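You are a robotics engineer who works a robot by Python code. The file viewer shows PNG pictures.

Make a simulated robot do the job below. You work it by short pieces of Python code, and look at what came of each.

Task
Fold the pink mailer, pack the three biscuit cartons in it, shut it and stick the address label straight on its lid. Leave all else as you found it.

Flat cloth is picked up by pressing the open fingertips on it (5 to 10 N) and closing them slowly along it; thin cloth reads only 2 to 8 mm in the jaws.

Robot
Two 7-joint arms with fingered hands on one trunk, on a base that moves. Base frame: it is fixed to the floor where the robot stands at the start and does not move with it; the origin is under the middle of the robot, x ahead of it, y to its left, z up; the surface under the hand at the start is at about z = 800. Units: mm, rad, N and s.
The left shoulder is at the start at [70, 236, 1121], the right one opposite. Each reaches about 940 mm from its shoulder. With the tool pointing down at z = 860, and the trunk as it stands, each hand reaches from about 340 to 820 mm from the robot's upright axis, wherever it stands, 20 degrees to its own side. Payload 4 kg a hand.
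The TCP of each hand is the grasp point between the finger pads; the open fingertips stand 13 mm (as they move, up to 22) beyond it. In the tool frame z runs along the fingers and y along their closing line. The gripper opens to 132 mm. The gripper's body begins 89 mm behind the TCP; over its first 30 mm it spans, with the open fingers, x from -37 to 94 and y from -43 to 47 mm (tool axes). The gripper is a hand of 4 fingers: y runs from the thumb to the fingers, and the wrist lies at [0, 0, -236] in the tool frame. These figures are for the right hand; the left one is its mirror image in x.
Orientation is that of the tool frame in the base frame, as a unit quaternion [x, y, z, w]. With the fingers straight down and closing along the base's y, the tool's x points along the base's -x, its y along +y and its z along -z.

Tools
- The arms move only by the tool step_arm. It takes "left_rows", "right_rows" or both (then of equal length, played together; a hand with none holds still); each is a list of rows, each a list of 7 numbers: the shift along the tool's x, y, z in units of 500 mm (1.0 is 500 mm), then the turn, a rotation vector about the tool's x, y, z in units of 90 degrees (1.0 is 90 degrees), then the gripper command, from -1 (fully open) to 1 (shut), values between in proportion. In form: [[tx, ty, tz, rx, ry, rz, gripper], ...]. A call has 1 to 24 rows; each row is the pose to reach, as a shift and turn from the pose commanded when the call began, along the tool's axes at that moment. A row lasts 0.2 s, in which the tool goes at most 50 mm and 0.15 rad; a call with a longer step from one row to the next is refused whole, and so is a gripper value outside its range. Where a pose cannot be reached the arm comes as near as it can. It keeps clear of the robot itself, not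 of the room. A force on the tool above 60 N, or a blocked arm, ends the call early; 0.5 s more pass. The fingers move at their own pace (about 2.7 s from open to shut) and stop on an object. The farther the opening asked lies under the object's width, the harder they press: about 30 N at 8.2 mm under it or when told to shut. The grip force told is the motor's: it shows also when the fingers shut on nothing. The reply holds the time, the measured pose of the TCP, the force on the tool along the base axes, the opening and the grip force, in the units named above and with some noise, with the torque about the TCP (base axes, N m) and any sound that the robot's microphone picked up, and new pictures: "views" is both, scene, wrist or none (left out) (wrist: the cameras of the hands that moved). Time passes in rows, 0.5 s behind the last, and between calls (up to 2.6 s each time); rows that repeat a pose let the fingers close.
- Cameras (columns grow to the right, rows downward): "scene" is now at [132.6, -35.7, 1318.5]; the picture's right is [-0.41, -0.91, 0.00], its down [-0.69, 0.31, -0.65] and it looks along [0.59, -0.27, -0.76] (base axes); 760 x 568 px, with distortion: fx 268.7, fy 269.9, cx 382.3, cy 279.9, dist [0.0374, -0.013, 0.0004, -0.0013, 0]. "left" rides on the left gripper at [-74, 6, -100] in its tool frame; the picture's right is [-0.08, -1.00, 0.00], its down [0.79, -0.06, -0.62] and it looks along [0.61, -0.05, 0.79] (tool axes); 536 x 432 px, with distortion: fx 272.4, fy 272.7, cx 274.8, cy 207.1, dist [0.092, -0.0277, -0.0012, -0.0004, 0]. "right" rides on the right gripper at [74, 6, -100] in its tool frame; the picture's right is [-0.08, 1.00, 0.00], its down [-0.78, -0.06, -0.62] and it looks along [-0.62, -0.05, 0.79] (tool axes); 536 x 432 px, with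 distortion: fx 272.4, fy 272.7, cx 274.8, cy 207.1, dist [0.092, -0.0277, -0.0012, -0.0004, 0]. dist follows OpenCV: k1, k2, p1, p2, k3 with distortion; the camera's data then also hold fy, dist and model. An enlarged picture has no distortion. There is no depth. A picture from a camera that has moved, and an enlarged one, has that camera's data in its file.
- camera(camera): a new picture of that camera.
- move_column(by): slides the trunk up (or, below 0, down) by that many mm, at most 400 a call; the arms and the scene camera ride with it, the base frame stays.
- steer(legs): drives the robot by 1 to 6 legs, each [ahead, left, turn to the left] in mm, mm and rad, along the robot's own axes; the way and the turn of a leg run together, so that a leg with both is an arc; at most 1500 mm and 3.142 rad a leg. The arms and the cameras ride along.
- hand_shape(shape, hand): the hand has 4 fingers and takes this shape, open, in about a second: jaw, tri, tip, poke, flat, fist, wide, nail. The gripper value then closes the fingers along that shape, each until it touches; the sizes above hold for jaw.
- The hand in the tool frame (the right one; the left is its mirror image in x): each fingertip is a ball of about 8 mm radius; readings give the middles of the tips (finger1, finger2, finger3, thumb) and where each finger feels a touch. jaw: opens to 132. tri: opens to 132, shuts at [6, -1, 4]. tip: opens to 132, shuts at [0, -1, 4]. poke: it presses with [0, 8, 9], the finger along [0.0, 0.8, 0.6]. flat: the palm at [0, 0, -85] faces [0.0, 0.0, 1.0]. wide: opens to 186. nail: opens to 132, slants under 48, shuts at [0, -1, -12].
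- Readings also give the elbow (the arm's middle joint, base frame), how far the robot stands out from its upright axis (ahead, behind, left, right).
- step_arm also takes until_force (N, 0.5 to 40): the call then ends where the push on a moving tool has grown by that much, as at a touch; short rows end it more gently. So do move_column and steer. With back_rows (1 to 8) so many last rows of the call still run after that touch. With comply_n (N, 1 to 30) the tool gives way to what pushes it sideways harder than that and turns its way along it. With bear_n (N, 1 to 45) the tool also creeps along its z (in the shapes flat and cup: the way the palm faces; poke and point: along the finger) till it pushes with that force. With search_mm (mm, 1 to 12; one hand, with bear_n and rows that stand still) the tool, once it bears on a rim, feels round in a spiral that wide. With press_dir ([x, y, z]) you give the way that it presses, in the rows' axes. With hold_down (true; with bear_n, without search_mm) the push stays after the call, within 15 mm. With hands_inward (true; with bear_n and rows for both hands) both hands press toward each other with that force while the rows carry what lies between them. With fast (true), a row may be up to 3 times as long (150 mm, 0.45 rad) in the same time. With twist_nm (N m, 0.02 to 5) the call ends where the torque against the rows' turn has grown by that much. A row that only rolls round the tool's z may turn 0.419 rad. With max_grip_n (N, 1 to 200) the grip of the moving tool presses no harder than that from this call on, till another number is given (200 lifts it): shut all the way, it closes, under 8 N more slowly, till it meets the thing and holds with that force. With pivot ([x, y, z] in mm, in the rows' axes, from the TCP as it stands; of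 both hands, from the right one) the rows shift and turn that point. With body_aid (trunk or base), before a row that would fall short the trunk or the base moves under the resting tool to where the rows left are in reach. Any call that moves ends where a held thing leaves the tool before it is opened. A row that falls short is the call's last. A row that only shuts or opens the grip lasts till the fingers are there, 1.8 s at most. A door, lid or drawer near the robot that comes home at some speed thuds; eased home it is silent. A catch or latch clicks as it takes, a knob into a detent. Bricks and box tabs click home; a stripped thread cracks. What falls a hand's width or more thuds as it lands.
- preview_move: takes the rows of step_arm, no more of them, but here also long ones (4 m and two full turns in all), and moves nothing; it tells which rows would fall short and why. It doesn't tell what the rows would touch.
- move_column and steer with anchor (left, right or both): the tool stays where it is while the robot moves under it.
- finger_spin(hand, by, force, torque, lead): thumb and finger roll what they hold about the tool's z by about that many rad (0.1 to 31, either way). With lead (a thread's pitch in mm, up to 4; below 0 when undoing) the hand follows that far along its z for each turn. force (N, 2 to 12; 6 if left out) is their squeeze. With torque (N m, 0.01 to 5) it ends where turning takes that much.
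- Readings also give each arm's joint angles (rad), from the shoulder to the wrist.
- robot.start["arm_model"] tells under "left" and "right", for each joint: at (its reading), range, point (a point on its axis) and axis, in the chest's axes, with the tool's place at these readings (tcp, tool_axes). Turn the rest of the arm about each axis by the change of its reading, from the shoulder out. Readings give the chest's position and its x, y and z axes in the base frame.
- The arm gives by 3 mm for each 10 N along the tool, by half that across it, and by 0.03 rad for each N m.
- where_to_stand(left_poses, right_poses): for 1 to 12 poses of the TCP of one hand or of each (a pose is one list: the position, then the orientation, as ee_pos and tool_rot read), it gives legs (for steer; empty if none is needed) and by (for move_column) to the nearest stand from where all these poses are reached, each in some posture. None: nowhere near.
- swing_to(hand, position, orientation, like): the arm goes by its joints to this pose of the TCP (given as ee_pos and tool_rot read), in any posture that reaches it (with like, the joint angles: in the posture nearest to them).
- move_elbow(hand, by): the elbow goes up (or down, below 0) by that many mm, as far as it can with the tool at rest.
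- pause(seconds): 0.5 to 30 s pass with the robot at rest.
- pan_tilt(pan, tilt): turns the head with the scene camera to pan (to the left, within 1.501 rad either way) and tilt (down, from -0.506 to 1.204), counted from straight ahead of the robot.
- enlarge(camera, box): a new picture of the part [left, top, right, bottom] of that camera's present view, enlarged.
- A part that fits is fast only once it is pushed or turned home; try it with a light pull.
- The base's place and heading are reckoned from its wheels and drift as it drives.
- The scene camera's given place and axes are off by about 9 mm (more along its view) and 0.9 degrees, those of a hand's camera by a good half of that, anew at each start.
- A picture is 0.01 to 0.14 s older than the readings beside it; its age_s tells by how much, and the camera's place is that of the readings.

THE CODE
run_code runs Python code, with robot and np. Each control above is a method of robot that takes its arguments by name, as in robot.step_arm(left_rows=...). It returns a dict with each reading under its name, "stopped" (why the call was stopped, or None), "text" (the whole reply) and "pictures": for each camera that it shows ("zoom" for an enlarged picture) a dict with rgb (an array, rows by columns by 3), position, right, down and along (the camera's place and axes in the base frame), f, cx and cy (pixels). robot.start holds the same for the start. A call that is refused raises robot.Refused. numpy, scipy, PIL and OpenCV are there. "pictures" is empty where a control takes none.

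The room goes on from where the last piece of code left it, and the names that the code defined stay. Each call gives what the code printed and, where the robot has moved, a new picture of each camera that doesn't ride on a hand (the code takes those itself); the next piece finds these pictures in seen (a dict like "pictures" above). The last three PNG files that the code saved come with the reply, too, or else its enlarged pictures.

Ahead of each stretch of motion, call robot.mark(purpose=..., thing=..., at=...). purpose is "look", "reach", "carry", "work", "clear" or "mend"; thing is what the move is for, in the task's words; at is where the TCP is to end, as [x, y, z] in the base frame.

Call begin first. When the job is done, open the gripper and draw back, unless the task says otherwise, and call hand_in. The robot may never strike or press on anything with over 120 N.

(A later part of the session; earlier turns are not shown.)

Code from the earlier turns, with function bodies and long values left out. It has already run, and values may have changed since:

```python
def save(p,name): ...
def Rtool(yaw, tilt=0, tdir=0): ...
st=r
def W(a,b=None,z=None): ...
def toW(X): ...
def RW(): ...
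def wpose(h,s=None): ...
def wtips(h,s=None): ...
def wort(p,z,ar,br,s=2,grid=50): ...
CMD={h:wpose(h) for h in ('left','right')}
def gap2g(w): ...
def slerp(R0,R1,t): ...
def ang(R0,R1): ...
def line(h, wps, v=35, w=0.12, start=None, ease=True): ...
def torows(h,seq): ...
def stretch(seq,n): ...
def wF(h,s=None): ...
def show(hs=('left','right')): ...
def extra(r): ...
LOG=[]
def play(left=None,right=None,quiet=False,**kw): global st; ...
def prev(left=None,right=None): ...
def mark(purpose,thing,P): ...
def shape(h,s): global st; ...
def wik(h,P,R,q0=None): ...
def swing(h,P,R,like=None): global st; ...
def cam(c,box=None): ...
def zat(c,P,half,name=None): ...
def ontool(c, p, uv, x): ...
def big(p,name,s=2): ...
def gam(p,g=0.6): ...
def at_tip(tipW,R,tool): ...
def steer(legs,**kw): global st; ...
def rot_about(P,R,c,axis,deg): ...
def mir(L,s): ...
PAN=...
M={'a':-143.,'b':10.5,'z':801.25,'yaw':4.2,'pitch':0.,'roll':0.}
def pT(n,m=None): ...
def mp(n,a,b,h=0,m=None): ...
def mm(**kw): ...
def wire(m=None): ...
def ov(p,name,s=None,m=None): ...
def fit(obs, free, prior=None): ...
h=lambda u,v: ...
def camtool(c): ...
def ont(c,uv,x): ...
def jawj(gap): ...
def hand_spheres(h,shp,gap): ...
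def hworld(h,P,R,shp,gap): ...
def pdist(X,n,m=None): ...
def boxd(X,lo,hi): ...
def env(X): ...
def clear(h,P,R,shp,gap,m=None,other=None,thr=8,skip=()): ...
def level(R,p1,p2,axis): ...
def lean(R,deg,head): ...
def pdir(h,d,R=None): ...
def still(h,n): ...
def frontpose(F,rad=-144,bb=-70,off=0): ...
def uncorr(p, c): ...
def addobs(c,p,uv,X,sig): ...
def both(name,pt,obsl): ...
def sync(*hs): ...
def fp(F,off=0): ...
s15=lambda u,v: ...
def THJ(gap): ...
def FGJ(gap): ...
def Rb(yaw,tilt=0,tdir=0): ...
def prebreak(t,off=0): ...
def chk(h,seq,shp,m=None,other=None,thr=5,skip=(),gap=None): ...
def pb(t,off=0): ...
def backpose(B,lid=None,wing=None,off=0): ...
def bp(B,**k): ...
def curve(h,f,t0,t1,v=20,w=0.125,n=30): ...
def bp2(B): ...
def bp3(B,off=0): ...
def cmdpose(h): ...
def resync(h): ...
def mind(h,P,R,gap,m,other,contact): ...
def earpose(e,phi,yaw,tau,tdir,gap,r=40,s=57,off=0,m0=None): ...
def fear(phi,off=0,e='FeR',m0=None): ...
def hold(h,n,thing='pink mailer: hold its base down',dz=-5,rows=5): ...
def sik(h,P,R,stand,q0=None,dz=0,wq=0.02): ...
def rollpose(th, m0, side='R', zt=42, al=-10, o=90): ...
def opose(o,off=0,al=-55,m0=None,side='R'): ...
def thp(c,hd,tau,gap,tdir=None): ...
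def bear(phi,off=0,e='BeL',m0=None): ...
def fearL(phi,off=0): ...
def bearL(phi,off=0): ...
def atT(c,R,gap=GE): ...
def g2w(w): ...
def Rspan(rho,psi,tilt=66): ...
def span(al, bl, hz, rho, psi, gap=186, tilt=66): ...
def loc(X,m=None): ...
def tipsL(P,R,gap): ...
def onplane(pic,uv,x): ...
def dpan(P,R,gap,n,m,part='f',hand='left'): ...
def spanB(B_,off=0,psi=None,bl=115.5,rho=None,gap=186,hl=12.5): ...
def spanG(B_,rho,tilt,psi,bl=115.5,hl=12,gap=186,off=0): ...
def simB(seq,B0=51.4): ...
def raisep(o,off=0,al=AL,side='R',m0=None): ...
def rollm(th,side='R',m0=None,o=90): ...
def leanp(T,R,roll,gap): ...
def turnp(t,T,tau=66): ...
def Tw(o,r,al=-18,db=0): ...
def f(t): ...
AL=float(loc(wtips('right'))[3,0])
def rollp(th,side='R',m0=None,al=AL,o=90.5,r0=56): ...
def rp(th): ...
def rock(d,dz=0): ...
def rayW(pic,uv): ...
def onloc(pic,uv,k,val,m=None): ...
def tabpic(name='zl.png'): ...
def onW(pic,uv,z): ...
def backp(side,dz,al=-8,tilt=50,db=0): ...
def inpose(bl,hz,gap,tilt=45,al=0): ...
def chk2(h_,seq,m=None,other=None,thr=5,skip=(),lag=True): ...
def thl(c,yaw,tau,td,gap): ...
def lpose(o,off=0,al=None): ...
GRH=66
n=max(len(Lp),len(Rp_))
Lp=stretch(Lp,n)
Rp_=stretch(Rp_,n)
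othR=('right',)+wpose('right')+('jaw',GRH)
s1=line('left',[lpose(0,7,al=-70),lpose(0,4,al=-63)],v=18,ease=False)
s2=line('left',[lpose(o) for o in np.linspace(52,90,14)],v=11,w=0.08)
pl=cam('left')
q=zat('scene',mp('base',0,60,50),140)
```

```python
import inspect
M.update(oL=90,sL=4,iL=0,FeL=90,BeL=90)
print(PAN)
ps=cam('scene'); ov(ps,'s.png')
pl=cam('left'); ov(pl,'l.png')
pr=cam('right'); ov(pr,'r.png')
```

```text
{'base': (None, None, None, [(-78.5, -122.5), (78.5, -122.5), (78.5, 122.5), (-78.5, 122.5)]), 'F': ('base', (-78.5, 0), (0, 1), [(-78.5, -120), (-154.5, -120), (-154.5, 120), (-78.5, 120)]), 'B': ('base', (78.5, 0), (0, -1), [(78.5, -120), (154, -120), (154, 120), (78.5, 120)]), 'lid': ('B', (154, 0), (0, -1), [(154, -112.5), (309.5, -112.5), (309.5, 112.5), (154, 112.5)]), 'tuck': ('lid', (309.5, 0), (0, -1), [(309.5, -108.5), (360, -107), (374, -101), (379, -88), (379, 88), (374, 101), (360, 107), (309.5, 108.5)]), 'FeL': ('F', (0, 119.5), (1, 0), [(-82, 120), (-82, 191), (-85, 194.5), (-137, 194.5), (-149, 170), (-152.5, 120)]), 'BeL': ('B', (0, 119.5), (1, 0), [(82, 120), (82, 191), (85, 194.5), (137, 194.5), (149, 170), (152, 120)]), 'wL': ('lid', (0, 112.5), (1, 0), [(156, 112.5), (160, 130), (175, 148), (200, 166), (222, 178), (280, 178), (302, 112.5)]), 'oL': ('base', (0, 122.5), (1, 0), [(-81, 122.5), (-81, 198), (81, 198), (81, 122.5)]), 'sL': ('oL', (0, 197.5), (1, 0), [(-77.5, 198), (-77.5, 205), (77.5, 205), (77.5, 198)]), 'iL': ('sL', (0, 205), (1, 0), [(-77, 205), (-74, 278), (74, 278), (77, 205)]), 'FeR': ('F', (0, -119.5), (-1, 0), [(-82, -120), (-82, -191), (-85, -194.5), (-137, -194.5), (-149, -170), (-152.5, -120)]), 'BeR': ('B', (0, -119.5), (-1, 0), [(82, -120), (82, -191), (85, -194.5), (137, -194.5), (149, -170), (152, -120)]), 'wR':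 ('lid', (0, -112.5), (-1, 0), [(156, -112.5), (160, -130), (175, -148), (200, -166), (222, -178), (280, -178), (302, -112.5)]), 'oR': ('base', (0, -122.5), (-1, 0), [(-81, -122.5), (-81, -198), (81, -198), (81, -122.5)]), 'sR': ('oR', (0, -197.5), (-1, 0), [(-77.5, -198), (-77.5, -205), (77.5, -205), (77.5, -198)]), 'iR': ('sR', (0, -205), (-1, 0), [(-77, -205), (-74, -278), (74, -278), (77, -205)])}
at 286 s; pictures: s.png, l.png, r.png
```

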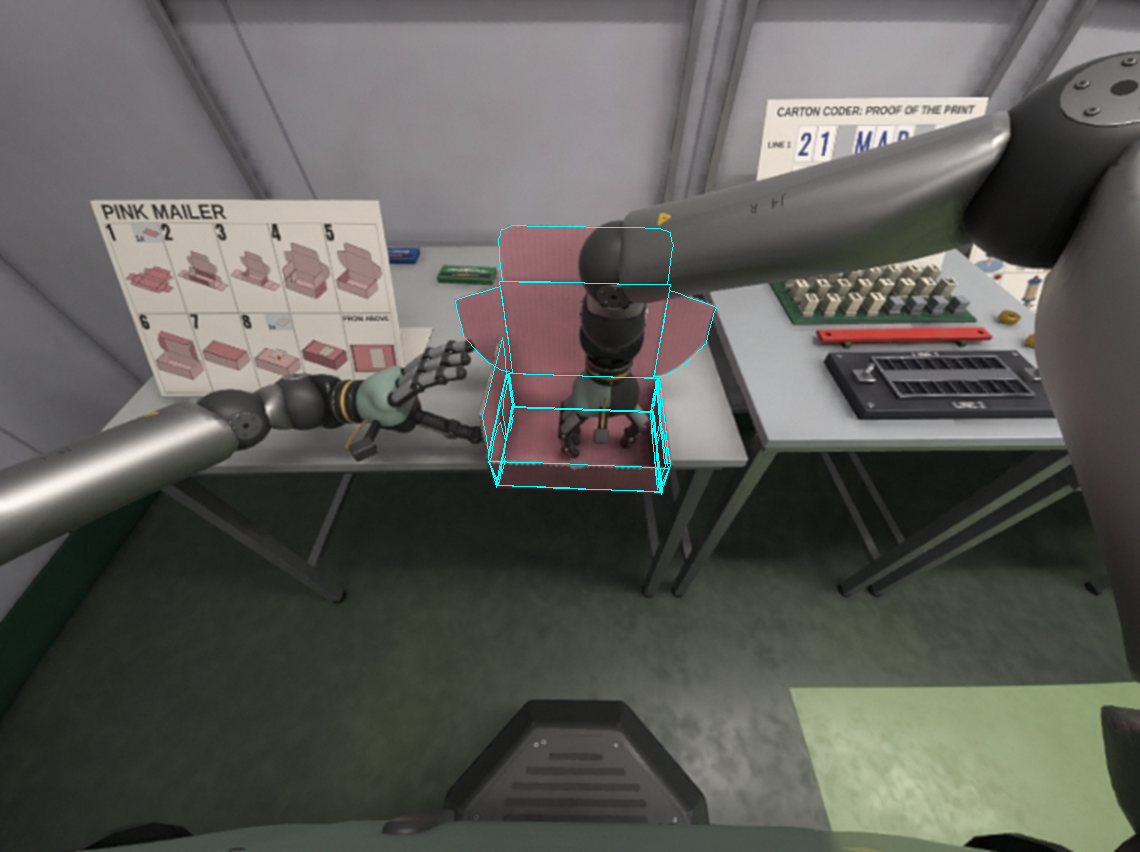

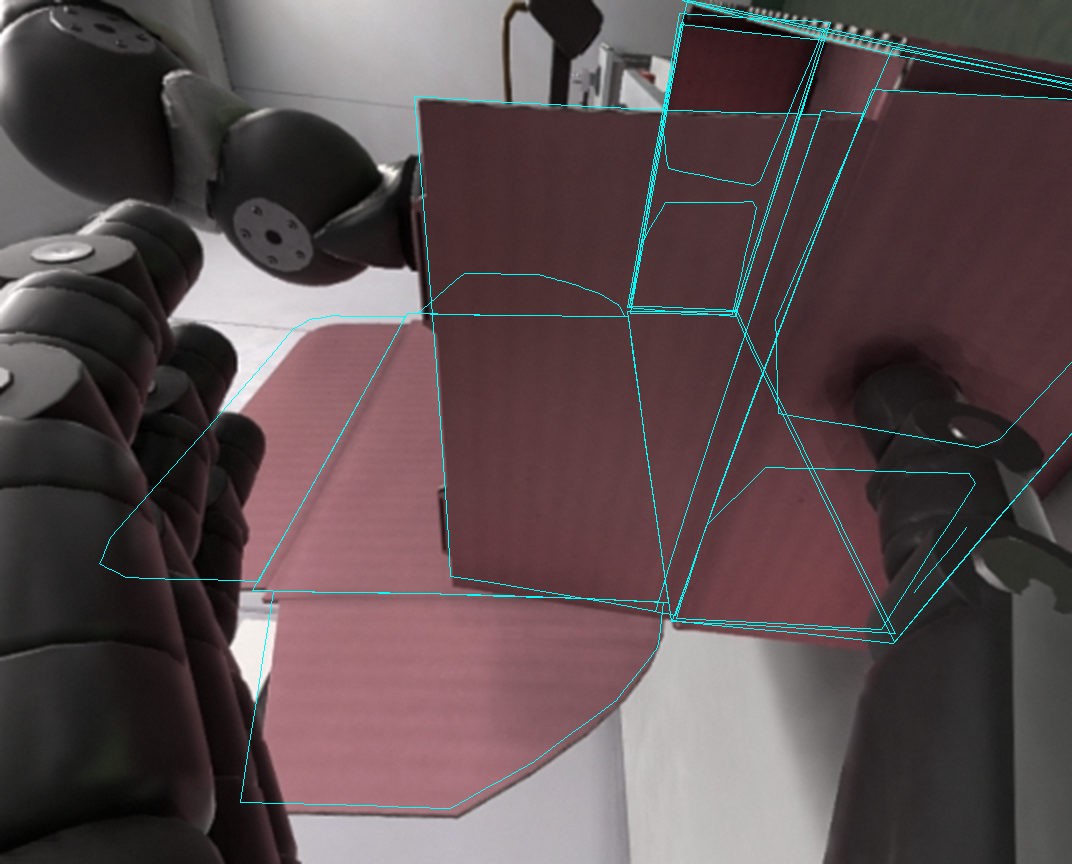

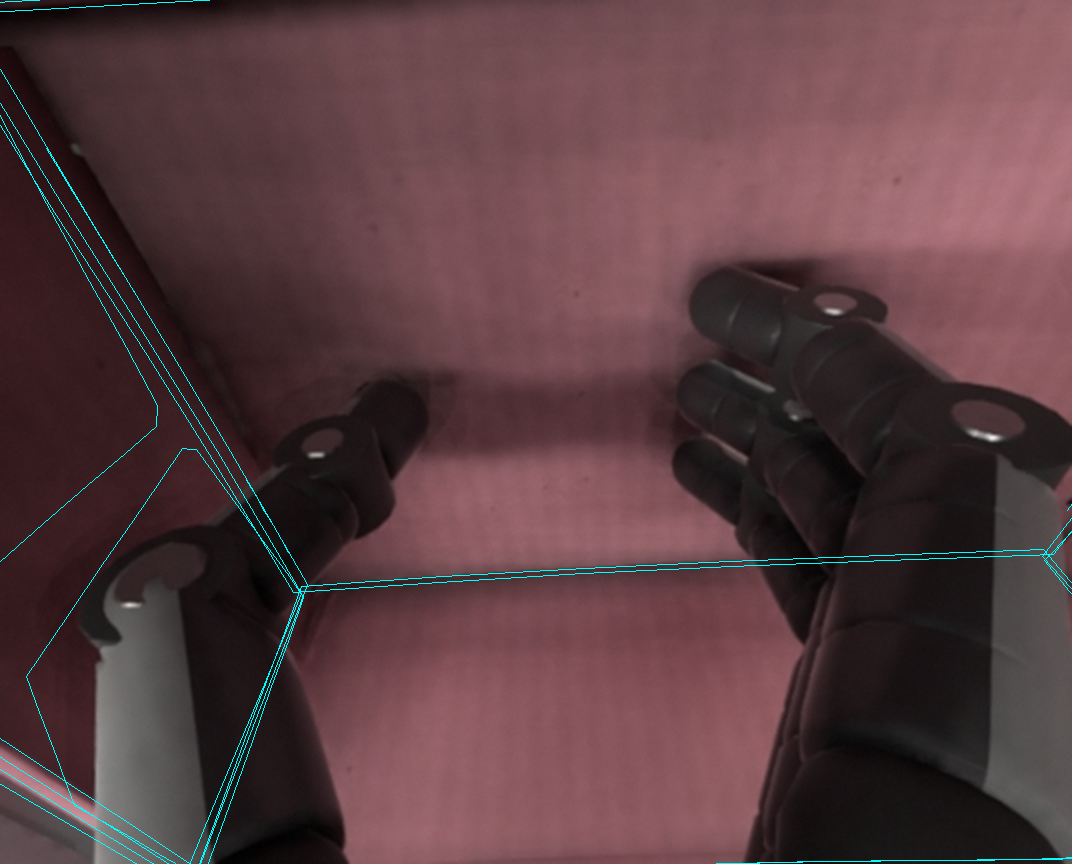

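```python
print(AL, othR)
show()
def rl(th,al=-24,o=90.5,r0=56,m0=None):
    P,R,g=rollp(th,'L',m0=m0,al=al,o=o,r0=r0); return P,R,g2w((1-g)*66)
for th in [0,10,20,40,60,80,92,110,125,140,150,165,180]:
    P,R,g=rl(th); gp=(1-g)*93
    print(th,P.round(1),'tilt',round(np.degrees(np.arccos(-R[2,2])),1),'gap',round(gp,1),clear('left',P,R,'jaw',gp,rollm(th,'L'),othR,thr=4))
print(loc(wtips('left')).round(1))
for k in LOG[-3:]: print(k['text'][:900]); print()
```

```text
-11.40315357656353 ('right', array([-161.2,  -36.3,  816.6]), array([[-1.,  0.,  0.],
       [ 0.,  1.,  0.],
       [-0.,  0., -1.]]), 'jaw', 66)
left P [-181.2  138.5  925.8] err [-0.5  0.8  2.4] rerr 0.3 F [0.9 4.  1.9] gap 132.7 gf 0.1 q [1.011, 1.117, -1.375, 1.676, -0.127, 1.063, 1.073]
    tips [[-204.5, 138.5, 1001.9], [-181.7, 137.5, 1002.0], [-158.0, 137.8, 1001.9], [-181.1, 131.4, 852.2]]
right P [-159.9  -34.9  815.9] err [ 0.9  2.5 11.3] rerr 0.7 F [-1.3 -0.1 27.2] gap 60.2 gf 0.4 q [1.963, 0.169, -2.133, 1.614, -1.049, 0.363, 1.47]
    tips [[-181.6, 5.2, 811.8], [-158.8, 4.3, 811.3], [-134.7, 3.9, 811.8], [-161.5, -72.5, 812.2]]
0 [-179.7  135.6  892.5] tilt 90.4 gap 77.4 {'FeL:thtip': 2.9, 'oL:thtip': -0.1, 'iL:ftip': -1.6}
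10 [-179.9  129.9  893.3] tilt 83.8 gap 78.8 {'FeL:thtip': 2.9, 'oL:thtip': -0.1, 'iL:ftip': -1.6}
20 [-180.1  124.2  893.2] tilt 77.2 gap 79.6 {'FeL:thtip': 2.9, 'oL:thtip': -0.1, 'iL:ftip': -1.6}
40 [-180.5  113.2  890. ] tilt 64.0 gap 79.0 {'FeL:thtip': 2.9, 'oL:thtip': -0.1, 'iL:ftip': -1.5}
60 [-180.9  104.2  883.5] tilt 50.9 gap 75.9 {'FeL:thtip': 2.9, 'oL:thtip': -0.1, 'iL:ftip': -1.2}
80 [-181.1   98.   872.8] tilt 39.0 gap 72.2 {'FeL:thtip': 2.9, 'oL:thtip': -0.1, 'iL:ftip': -1.0}
92 [-181.1   96.   865.7] tilt 32.0 gap 68.4 {'FeL:thtip': 2.9, 'oL:thtip': -0.1, 'iL:ftip': -0.8, 'hand:ftip': 1.1}
110 [-181.2   95.4  854.8] tilt 21.9 gap 60.6 {'FeL:thtip': 2.9, 'oL:thtip': -0.1, 'iL:ftip': -0.5, 'hand:f0': -3.4, 'hand:f1': 3.4, 'hand:ftip': -3.4}
125 [-181.1   97.2  846.7] tilt 14.4 gap 52.6 {'FeL:thtip': 3.0, 'oL:thtip': -0.0, 'iL:ftip': -0.3, 'hand:f0': -8.2, 'hand:f1': -5.0, 'hand:ftip': 0.3}
140 [-180.9  101.6  841.5] tilt 7.1 gap 40.9 {'FeL:thtip': 3.0, 'oL:thtip': -0.0, 'iL:ftip': -0.1, 'hand:f0': -2.2, 'hand:f1': -3.5}
150 [-180.8  105.3  839.3] tilt 3.4 gap 32.5 {'FeL:thtip': 3.0, 'oL:thtip': -0.0, 'iL:ftip': 0.0, 'hand:f1': -0.0}
165 [-180.6  111.2  837.7] tilt 0.4 gap 20.1 {'FeL:thtip': 3.0, 'oL:thtip': -0.0, 'iL:ftip': 0.2, 'hand:f1': 3.9}
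180 [-180.4  117.1  837.8] tilt 0.1 gap 8.5 {'FeL:thtip': 3.0, 'oL:thtip': -0.0, 'iL:ftip': 0.5}
[[-48.9 136.9 201.2]
 [-26.  136.7 201.4]
 [ -2.4 137.9 201.2]
 [-25.2 131.7  51.5]]
clock: 280.1
left_ee_pos: [244.4, -75.4, 839.0]
left_tool_rot: [0.729, -0.033, -0.031, 0.683]
left_contact_force: [-0.1, -0.5, 0.0]
left_mean force: [-0.29, -0.15, 0.25]
left_moment: [-0.03, -0.01, -0.02]
left_finger_gap: 95.5
left_finger_force: 0.0
left_shape: wide
left_fingertips: [[-23.5, 56.0, 5.5], [0.2, 55.7, 5.5], [23.7, 55.8, 4.7], [1.0, -57.2, 4.6]]
left_joint angles: [0.749, 1.466, -1.496, 1.826, 0.218, 0.951, 1.025]
left_elbow: [51.4, 342.9, 1080.1]
right_ee_pos: [225.8, -380.4, 816.6]
right_tool_rot: [0.198, 0.98, 0.004, 0.001]
right_contact_force: [-5.1, -1.2, 26.9]
right_mean force: [-4.45, -0.88, 27.45]
right_still pressing with: 26
right_moment: [0.27, -0.07, 0.06]
right_finger_gap: 64.5
right_finger_force: 0.0
right_shape: jaw
right_fingertips: [[23.1, 39.3, 4.4], [-0.1, 39.5, 4.7], [-22.9, 39.9, 4.8], [0.3, -43.4, 2.6]]
right_touch: [[22.3, 41.8, 13.7], [0.5, 41.6, 14.6

clock: 283.4
left_ee_pos: [271.4, -162.6, 944.4]
left_tool_rot: [0.732, -0.129, -0.114, 0.659]
left_contact_force: [0.6, 1.0, 0.2]
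left_moment: [0.09, -0.08, 0.03]
left_finger_gap: 131.6
left_finger_force: 0.0
left_shape: wide
left_fingertips: [[-22.9, 76.1, 4.2], [0.0, 76.1, 4.4], [23.6, 75.9, 3.2], [-0.8, -76.7, 3.8]]
left_touch: [-, -, -, [0.3, -70.4, 9.2]]
left_joint angles: [1.141, 1.286, -1.422, 1.785, -0.262, 1.011, 1.054]
left_elbow: [108.3, 300.7, 1076.3]
right_ee_pos: [226.0, -380.4, 817.0]
right_tool_rot: [0.2, 0.98, 0.005, 0.001]
right_contact_force: [-4.5, -1.3, 25.7]
right_still pressing with: 26
right_moment: [0.24, 0.03, 0.04]
right_finger_gap: 67.1
right_finger_force: 0.1
right_shape: jaw
right_fingertips: [[23.1, 39.3, 4.4], [-0.5, 42.5, 4.7], [-23.1, 42.7, 4.9], [0.3, -43.2, 3.6]]
right_touch: [[22.9, 40.9, 14.5], [0.2, 43.4, 13.5], [-22.4, 43.4, 14.1], [1.2, -48.7, 14

clock: 286.1
left_ee_pos: [269.6, -210.0, 925.8]
left_tool_rot: [0.677, -0.14, -0.142, 0.708]
left_contact_force: [2.3, 3.4, 1.9]
left_mean force: [1.33, 3.22, 1.64]
left_moment: [0.22, -0.12, 0.01]
left_finger_gap: 132.7
left_finger_force: 0.1
left_shape: wide
left_fingertips: [[-22.9, 76.1, 4.2], [0.0, 76.1, 4.4], [23.6, 75.9, 3.2], [-0.1, -73.8, 3.9]]
left_touch: [-, -, -, [-0.6, -75.6, 12.6]]
left_joint angles: [1.011, 1.117, -1.375, 1.676, -0.127, 1.063, 1.073]
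left_elbow: [137.7, 259.5, 1034.9]
right_ee_pos: [227.5, -379.6, 815.9]
right_tool_rot: [0.199, 0.98, 0.005, 0.003]
right_contact_force: [-1.2, 0.4, 27.2]
right_mean force: [-0.56, 2.1, 25.11]
right_still pressing with: 26
right_moment: [0.18, -0.06, 0.07]
right_finger_gap: 60.2
right_finger_force: 0.4
right_shape: jaw
right_fingertips: [[23.1, 39.3, 4.4], [0.3, 39.2, 5.0], [-23.8, 39.6, 4.6], [0.2, -37.7, 3.3]]
right_touch:
at 286 s; pictures: none, as the robot has not moved
```

```python
def rl(th,al=-24,o=90.5,r0=56,m0=None,dg=0):
    side='L'; s=-1; m=rollm(th,side,m0,o)
    zt=np.interp(th,[0,60,125],[49,44,33]); r=np.interp(th,[130,180],[r0,42])
    T=mp('oL',al,122.5+zt,-9.5,m); Fp=mp('iL',al,205+r,-9.5,m)
    d=Fp-T; gap=np.linalg.norm(d)-18; hd=m['yaw']-90
    u=np.array([np.cos(np.radians(hd)),np.sin(np.radians(hd)),0]); tau=np.degrees(np.arctan2(d[2],d@u))
    R=Rtool(hd,tau,hd); return at_tip(T,R,THJ(max(gap,0))),R,g2w(gap+dg)
P0,R0,g0=rl(0)
gp0=(1-g0)*93
# closing phase: keep the thumb where it is
T0=CMD['left'][0]+CMD['left'][1]@THJ(136); T1=P0+R0@THJ(gp0)
seq=[]
for f in np.linspace(0,1,7)[1:]:
    gp=136+(gp0-136)*f; R=slerp(CMD['left'][1],R0,f); T=T0+(T1-T0)*f
    seq.append((at_tip(T,R,THJ(gp)),R,g2w(gp)))
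ths=[6,14,23,33,43,53,63,73,82,91,100]
seq+=[rl(t) for t in ths]
ms=[rollm(0,'L')]*6+[rollm(t,'L') for t in ths]
chk2('left',seq,lambda i:ms[i],othR,thr=0)
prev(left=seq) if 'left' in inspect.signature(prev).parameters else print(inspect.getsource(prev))
print(T0.round(1),T1.round(1),gp0)
```

```text
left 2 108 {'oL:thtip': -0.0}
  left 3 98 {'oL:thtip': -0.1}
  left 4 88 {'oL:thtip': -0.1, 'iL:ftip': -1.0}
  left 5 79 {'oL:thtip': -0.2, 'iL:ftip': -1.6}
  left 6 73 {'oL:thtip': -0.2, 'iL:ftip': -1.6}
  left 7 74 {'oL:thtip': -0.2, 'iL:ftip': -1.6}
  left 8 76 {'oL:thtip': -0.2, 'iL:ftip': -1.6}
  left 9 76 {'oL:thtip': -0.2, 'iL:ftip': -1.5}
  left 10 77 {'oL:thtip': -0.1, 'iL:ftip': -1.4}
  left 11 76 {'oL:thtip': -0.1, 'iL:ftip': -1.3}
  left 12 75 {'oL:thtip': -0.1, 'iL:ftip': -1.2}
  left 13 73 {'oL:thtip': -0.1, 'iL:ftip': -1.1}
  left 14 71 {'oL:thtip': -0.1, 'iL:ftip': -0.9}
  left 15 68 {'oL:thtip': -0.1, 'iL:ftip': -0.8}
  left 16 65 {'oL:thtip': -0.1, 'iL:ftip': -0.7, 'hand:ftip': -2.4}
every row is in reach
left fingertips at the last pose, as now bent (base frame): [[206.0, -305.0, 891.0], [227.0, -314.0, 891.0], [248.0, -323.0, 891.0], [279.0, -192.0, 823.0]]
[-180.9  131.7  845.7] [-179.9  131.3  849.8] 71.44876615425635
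at 286 s; pictures: scene
```

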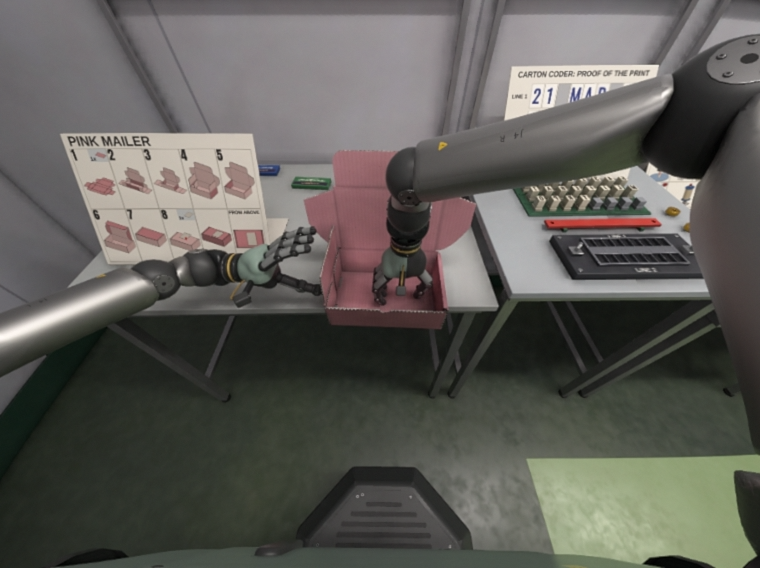

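```python
mark('work','pink mailer: roll the left side wall over the ears',seq[-1][0])
r=play(left=seq)
print(loc(wtips('left')).round(1), st.get('left_touch'))
M.update(rollm(100,'L'))
pl=cam('left'); ov(pl,'l.png')
zat('scene',mp('base',0,90,50),90,'s.png');
```

```text
>> left_touch: [[-24.2, 36.5, 11.0], [0.1, 34.9, 11.5], [21.9, 35.9, 10.5], [0.8, -35.3, 6.7]] | right_still pressing with: 26 | right_touch: [[23.9, 41.6, 13.9], [1.2, 40.9, 14.9], [-21.9, 40.1, 13.9], [1.1, -42.6, 12.4]] | left joints allow a turn about the tool's z of: [4.363, -1.92]
left P [-179.9   95.9  862.3] err [1.3 0.6 1.4] rerr 0.4 F [-0.5  1.1  3.8] gap 63.7 gf 4.9 q [1.7, 0.782, -1.696, 1.854, -1.084, 0.305, 1.112]
    tips [[-204.1, 59.9, 875.4], [-181.1, 59.4, 876.0], [-158.6, 58.0, 876.5], [-178.1, 131.5, 839.7]]
[[-45.6  59.2  74.2]
 [-22.6  59.5  74.8]
 [ -0.1  58.9  75.3]
 [-22.2 131.9  39. ]] [[-24.2, 36.5, 11.0], [0.1, 34.9, 11.5], [21.9, 35.9, 10.5], [0.8, -35.3, 6.7]]
at 290 s; pictures: scene, l.png, s.png
```

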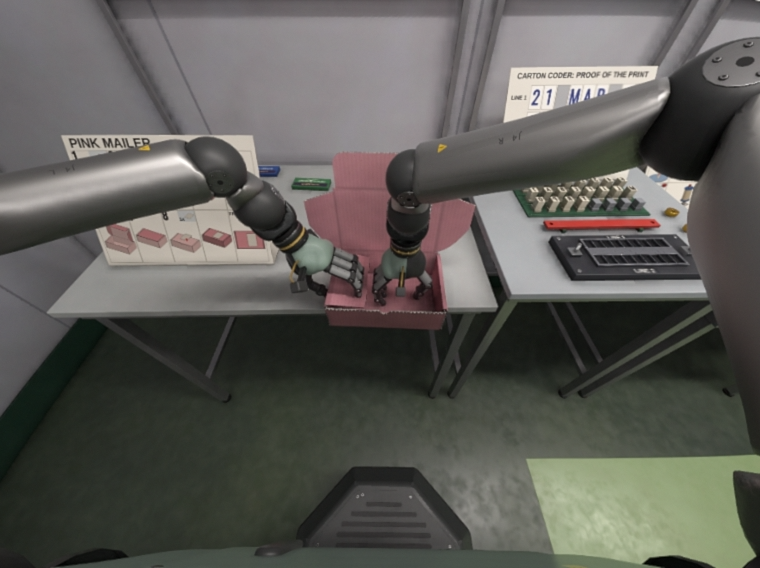

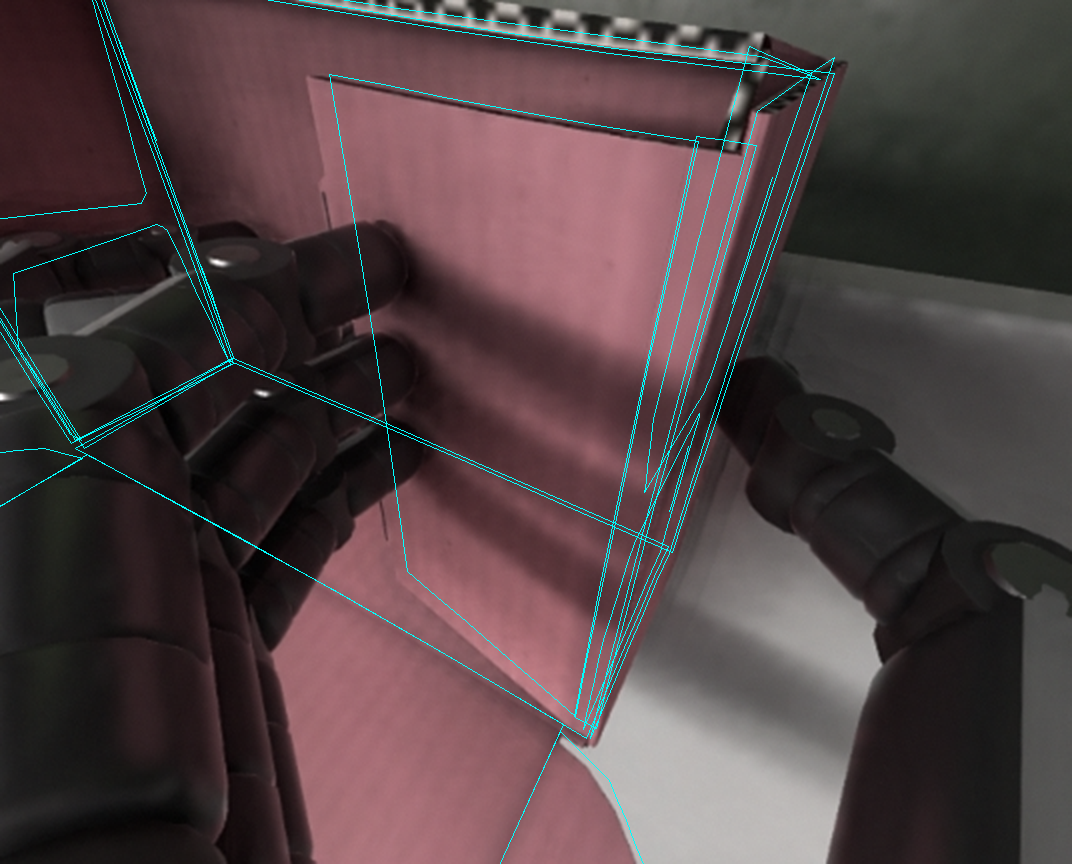

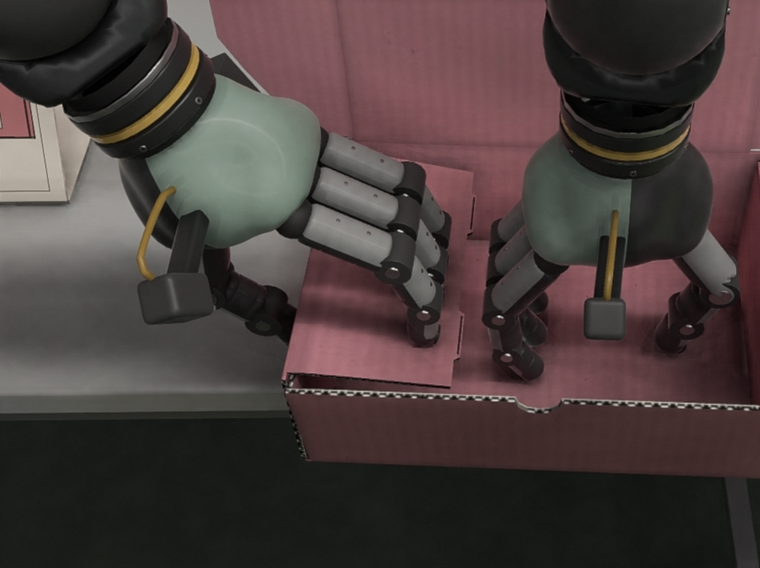

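```python
ths=[109,118,127,136,144,152,159,166,172,177,180]
seq=[rl(t) for t in ths]
P,R,g=seq[-1]
seq+=[(P,R,g2w(4))]*2
ms=[rollm(t,'L') for t in ths]+[rollm(180,'L')]*2
chk2('left',seq,lambda i:ms[i],othR,thr=-3)
mark('work','pink mailer: roll the left side wall down into its slots',seq[-1][0])
r=play(left=seq)
print(loc(wtips('left')).round(1))
M.update(rollm(180,'L'))
pl=cam('left'); save(big(pl) if False else pl,'l0.png'); ov(pl,'l.png')
zat('scene',mp('base',0,90,50),70,'s.png');
```

```text
left 0 61 {'hand:f0': -3.2, 'hand:ftip': -3.4}
  left 1 57 {'hand:f0': -6.9}
  left 2 51 {'hand:f0': -8.3, 'hand:f1': -5.7}
  left 3 44 {'hand:f0': -4.8, 'hand:f1': -5.1}
  >> left_mean force: [-1.0, -2.91, -0.09] | left_touch: [[-23.4, 12.5, 6.0], [0.1, 13.8, 7.1], [24.0, 11.8, 6.7], [-0.1, -9.3, 2.1]] | right_mean force: [-1.0, 1.91, 26.91] | right_still pressing with: 26 | right_touch: [[24.3, 40.8, 14.1], [1.1, 39.7, 14.4], [-22.0, 40.7, 14.5], [1.1, -41.9, 12.8]] | left joints allow a turn about the tool's z of: [4.538, -1.745]
left P [-180.7  116.1  837.3] err [-0.3 -0.9 -0.5] rerr 0.3 F [-0.2 -2.2  0.2] gap 21.8 gf 16.2 q [1.943, 0.429, -2.012, 1.791, -1.223, 0.269, 1.293]
    tips [[-205.3, 98.2, 832.3], [-182.1, 98.4, 832.0], [-157.3, 97.8, 832.4], [-179.0, 131.9, 834.9]]
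[[-48.2  97.7  31.4]
 [-25.1  98.8  31.1]
 [ -0.3  99.   31.5]
 [-23.1 132.3  34.2]]
at 295 s; pictures: scene, l0.png, l.png, s.png
```

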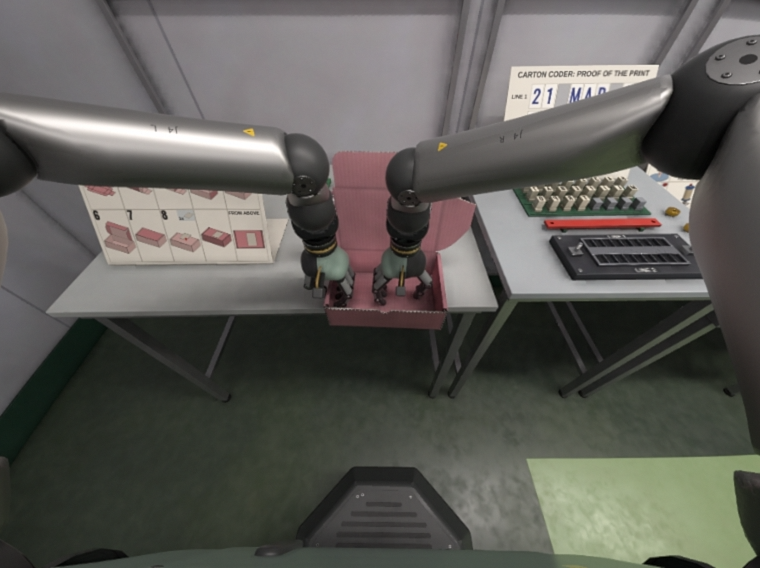

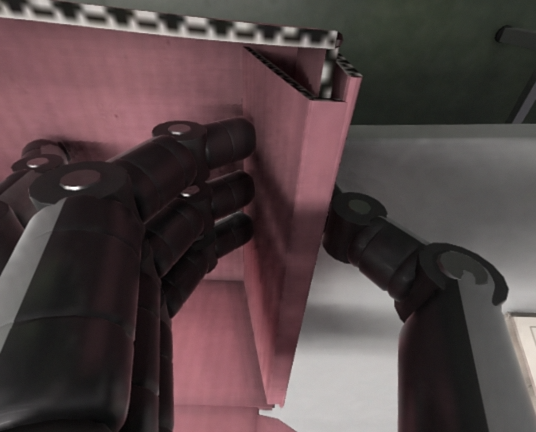

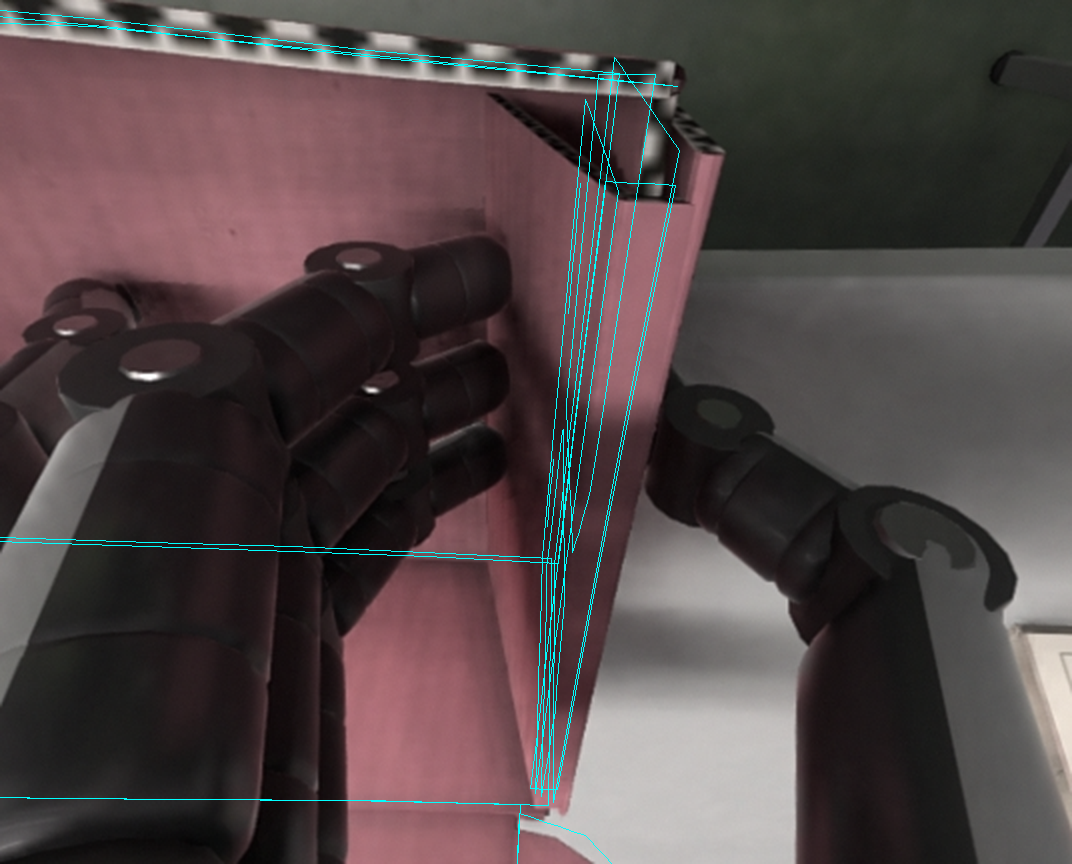

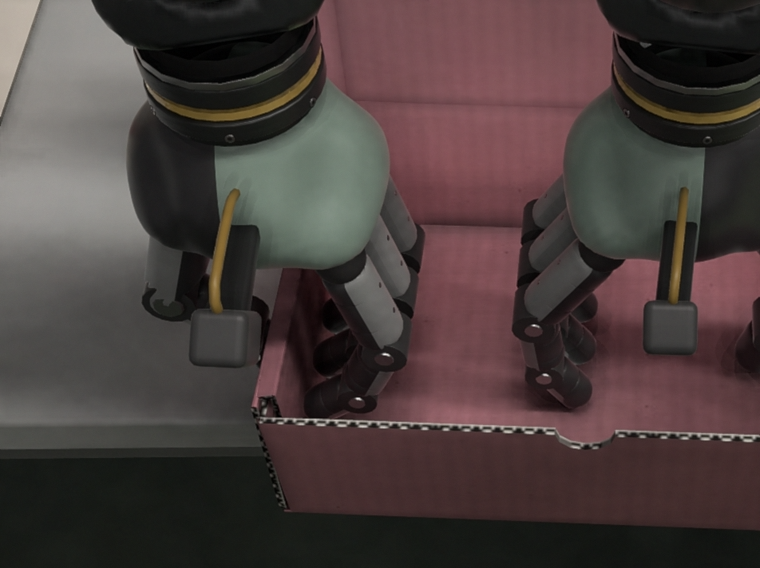

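```python
for k in LOG:
    if 190<k.get('clock',0)<275:
        P,R=wpose('right',k) if 's' in inspect.signature(wpose).parameters else (None,None)
        hd=[l for l in k['text'].split('\n') if l.startswith('heard')]
        print(k['clock'],None if P is None else P.round(0),'gap',k['right_finger_gap'],'gf',k['right_finger_force'],'F',k['right_contact_force'],hd)
```

```text
190.6 [-150.  -41.  815.] gap 71.8 gf 1.1 F [-2.8, 0.5, 27.6] []
192.7 [-150.  -41.  815.] gap 71.8 gf 0.5 F [-0.6, 0.1, 26.9] []
197.2 [-258. -146.  886.] gap 120.7 gf 0.1 F [0.5, 0.3, -0.3] []
198.8 [-174. -150.  884.] gap 120.7 gf 0.1 F [-1.0, 0.2, 0.9] []
200.4 [-174. -126.  901.] gap 110.7 gf 0.0 F [-1.9, -3.0, -1.3] []
202.3 [-144. -125.  907.] gap 131.7 gf 0.0 F [-0.5, -0.6, -0.6] []
204.5 [-144. -102.  910.] gap 130.6 gf 0.0 F [-1.6, -2.2, -0.8] []
209.0 [-173.  -91.  867.] gap 69.8 gf 0.1 F [-0.4, -1.0, 2.3] []
212.0 [-172.  -98.  842.] gap 34.8 gf 10.4 F [-0.4, -1.2, 0.0] []
215.1 [-173. -108.  839.] gap 11.1 gf 29.7 F [-2.1, -1.9, 0.2] []
216.8 [-173. -108.  837.] gap 10.2 gf 29.7 F [-0.8, 1.4, 11.0] []
218.5 [-173. -106.  834.] gap 13.9 gf 30.3 F [-2.9, 1.7, 28.2] []
219.8 [-173. -107.  836.] gap 11.4 gf 8.9 F [1.8, 1.8, 8.5] []
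221.1 [-173. -107.  834.] gap 11.7 gf 2.2 F [1.0, 0.5, 2.0] []
224.5 [-173. -143.  898.] gap 54.6 gf 0.1 F [-0.6, -1.4, 0.8] []
226.7 [-174. -142.  877.] gap 55.9 gf 0.0 F [0.2, 0.7, -0.4] []
229.9 [-171.  -73.  907.] gap 0.0 gf 30.1 F [-0.5, 0.9, -0.4] []
232.7 [-171.  -71.  891.] gap 0.0 gf 30.1 F [-2.3, -0.8, 8.9] []
237.4 [-166.  -70.  885.] gap 0.0 gf 30.5 F [1.3, -1.6, 5.8] []
250.0 [-165.  -71.  882.] gap 0.0 gf 29.8 F [-6.5, -5.4, 37.2] []
253.2 [-169.  -70.  885.] gap 0.0 gf 30.1 F [0.9, -0.7, 3.5] []
263.3 [-169.  -71.  884.] gap 0.0 gf 30.0 F [-1.6, -2.2, 11.3] []
270.2 [-171.  -70.  883.] gap 0.0 gf 29.7 F [-1.1, -1.9, 9.9] ['heard: click, click']
at 295 s; pictures: none, as the robot has not moved
```

```python
P,R=CMD['left']
mark('work','pink mailer: press the left inner wall out against the ears',P)
r=play(left=[(P+[0,1.0,0],R,1.0)]*4)
print(loc(wtips('left')).round(1))
pl=cam('left'); ov(pl,'l.png')
zat('left',mp('base',-60,118,60),70,'lz.png');
```

```text
>> left_mean force: [0.92, 2.71, -0.29] | left_touch: [[-23.5, 5.1, 4.2], [0.0, 5.3, 4.1], [23.3, 5.6, 3.8], [-0.4, -3.6, 1.3]] | right_mean force: [-1.09, 1.29, 27.15] | right_still pressing with: 26 | right_touch: [[24.5, 40.9, 13.8], [1.4, 39.8, 14.0], [-21.4, 39.3, 14.3], [0.6, -42.9, 12.8]] | left joints allow a turn about the tool's z of: [4.538, -1.745]
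left P [-182.5  118.9  837.3] err [-2.1  0.8 -0.5] rerr 0.3 F [0.3 4.5 0.7] gap 10.4 gf 29.8 q [1.944, 0.436, -2.014, 1.792, -1.225, 0.269, 1.288]
    tips [[-206.4, 108.6, 833.5], [-182.9, 108.2, 833.7], [-159.9, 107.3, 833.2], [-182.7, 129.8, 836.4]]
[[-49.7 108.1  32.6]
 [-26.2 108.5  32.9]
 [ -3.2 108.4  32.3]
 [-26.8 130.1  35.7]]
at 296 s; pictures: scene, l.png, lz.png
```

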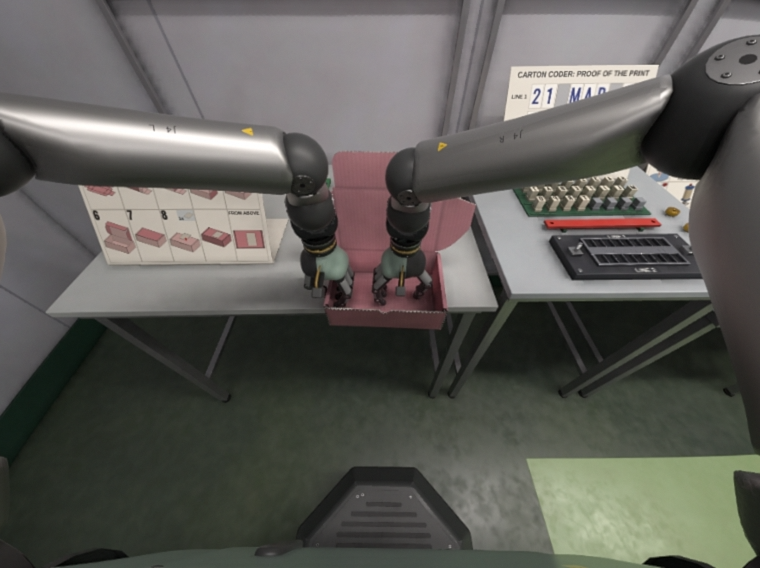

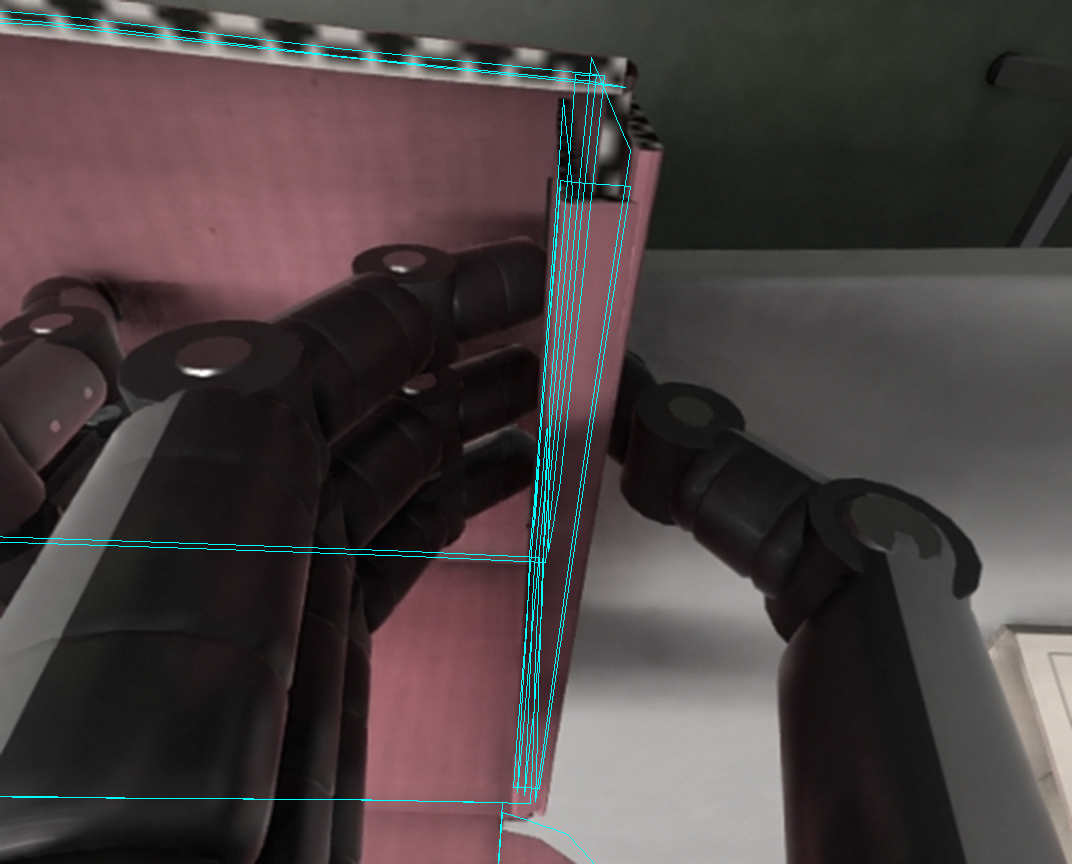

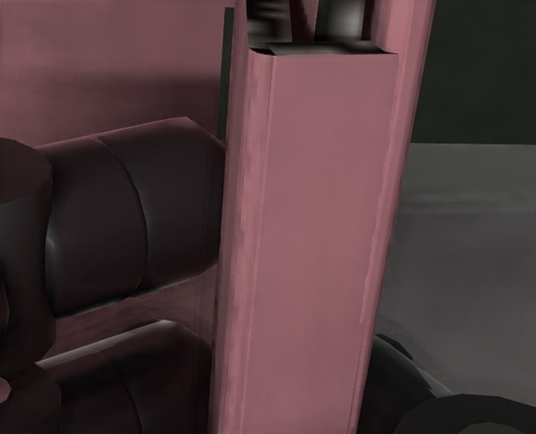

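```python
P,R=CMD['left']
mark('work','pink mailer: press the left inner wall down into its slots',P+[0,0,-9])
r=play(left=[(P+[0,0.5,dz],R,1.0) for dz in (-3,-6,-9,-10,-10,-10)],max_grip_n=18)
print(loc(wtips('left')).round(1))
pl=cam('left'); ov(pl,'l.png')
zat('left',mp('base',-60,118,60),70,'lz.png');
```

```text
>> left_mean force: [-0.9, 5.06, 15.66] | left_touch: [[-23.3, 5.2, 3.7], [0.4, 4.9, 3.8], [22.9, 5.1, 4.2], [-0.4, -3.3, 1.1]] | right_mean force: [0.29, 1.79, 26.29] | right_still pressing with: 26 | right_touch: [[24.7, 41.4, 13.3], [1.3, 40.3, 14.4], [-22.1, 40.0, 14.2], [1.0, -42.6, 12.9]] | left joints allow a turn about the tool's z of: [4.538, -1.745]
left P [-180.4  120.   834.8] err [0.  1.4 7. ] rerr 0.4 F [-2.7  4.8 16.2] gap 12.1 gf 18.6 q [1.937, 0.436, -2.014, 1.787, -1.222, 0.262, 1.285]
    tips [[-204.3, 109.8, 830.8], [-180.8, 109.3, 831.2], [-157.8, 108.4, 830.8], [-180.6, 130.9, 833.9]]
[[-47.6 109.3  30. ]
 [-24.1 109.7  30.4]
 [ -1.1 109.7  30. ]
 [-24.7 131.3  33.2]]
at 297 s; pictures: scene, l.png, lz.png
```

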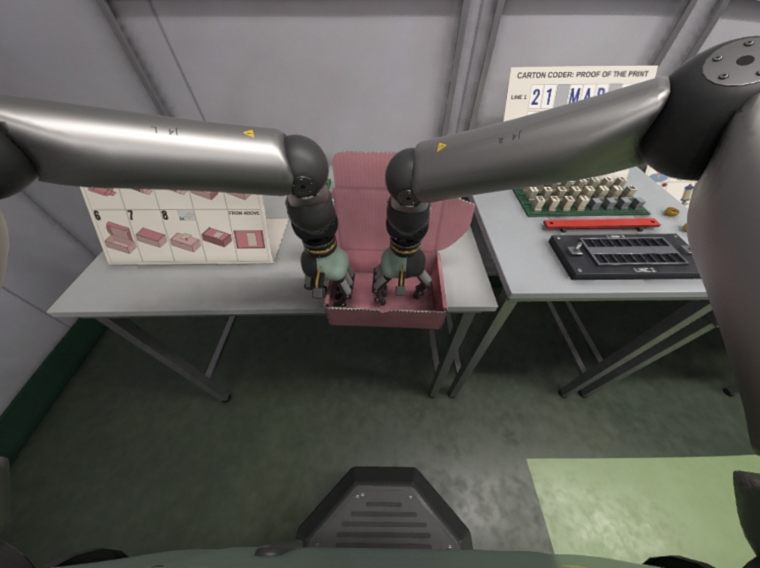

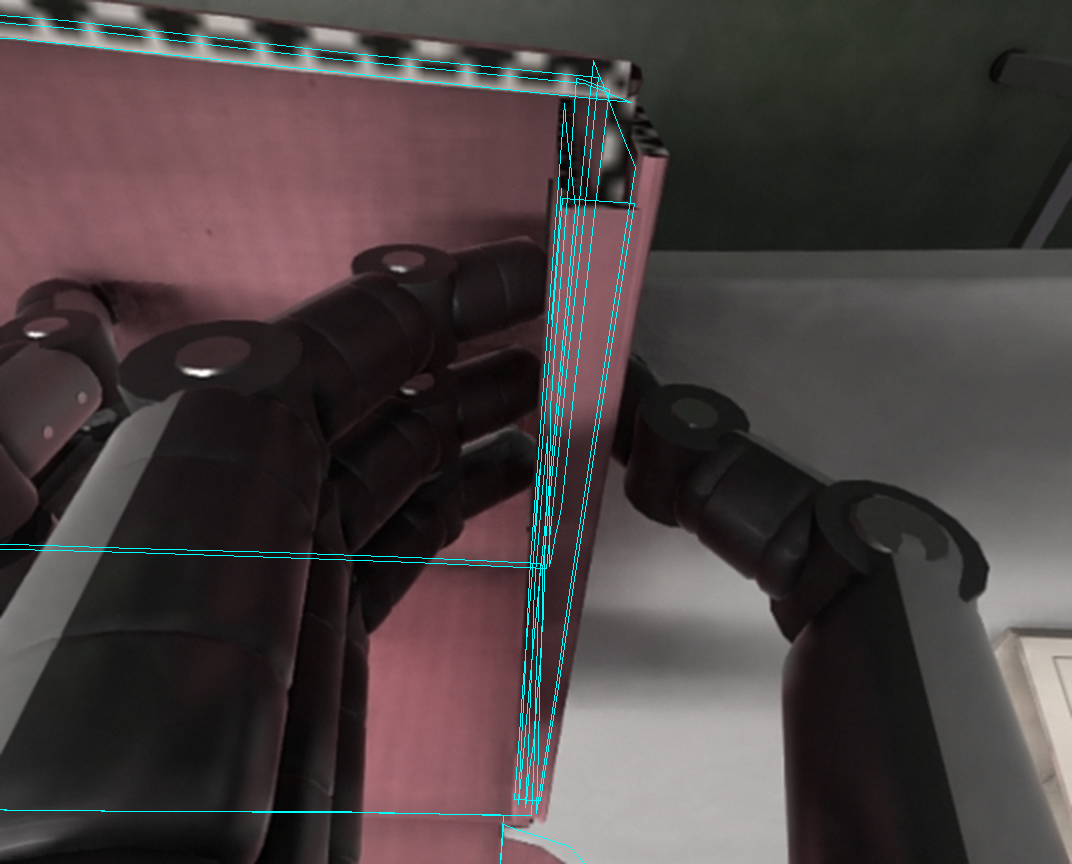

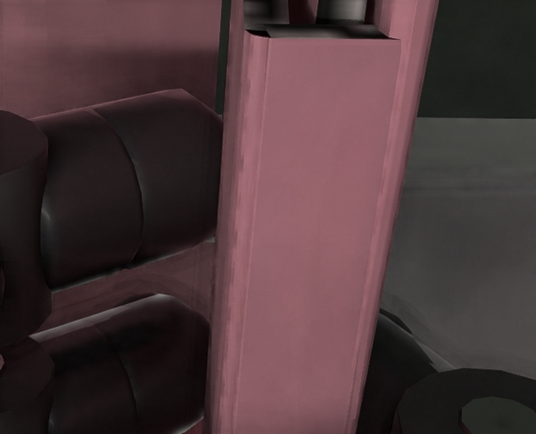

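```python
P,R=CMD['left']
mark('clear','pink mailer: left side wall',P+[0,0,14])
r=play(left=[(P+[0,0,dz],R,g2w(gp)) for dz,gp in ((5,14),(9,22),(12,30),(14,34))],max_grip_n=200)
print(loc(wtips('left')).round(1))
pl=cam('left'); ov(pl,'l.png')
zat('left',mp('base',-60,118,60),70,'lz.png');
```

```text
>> right_still pressing with: 26 | right_touch: [[24.0, 41.5, 13.7], [0.7, 39.6, 14.1], [-21.9, 39.7, 13.9], [0.5, -43.3, 13.2]] | left joints allow a turn about the tool's z of: [4.538, -1.745]
left P [-179.9  117.9  841.7] err [ 0.5 -0.6 -0.1] rerr 0.3 F [-0.5 -0.5 -0.3] gap 34.6 gf 0.1 q [1.948, 0.436, -2.005, 1.789, -1.234, 0.274, 1.285]
    tips [[-203.6, 93.7, 836.2], [-180.5, 93.5, 836.7], [-158.0, 91.7, 837.0], [-179.4, 144.7, 838.3]]
[[-46.4  93.3  35.3]
 [-23.2  93.9  35.8]
 [ -0.8  92.9  36. ]
 [-24.  145.1  37.7]]
at 299 s; pictures: scene, l.png, lz.png
```

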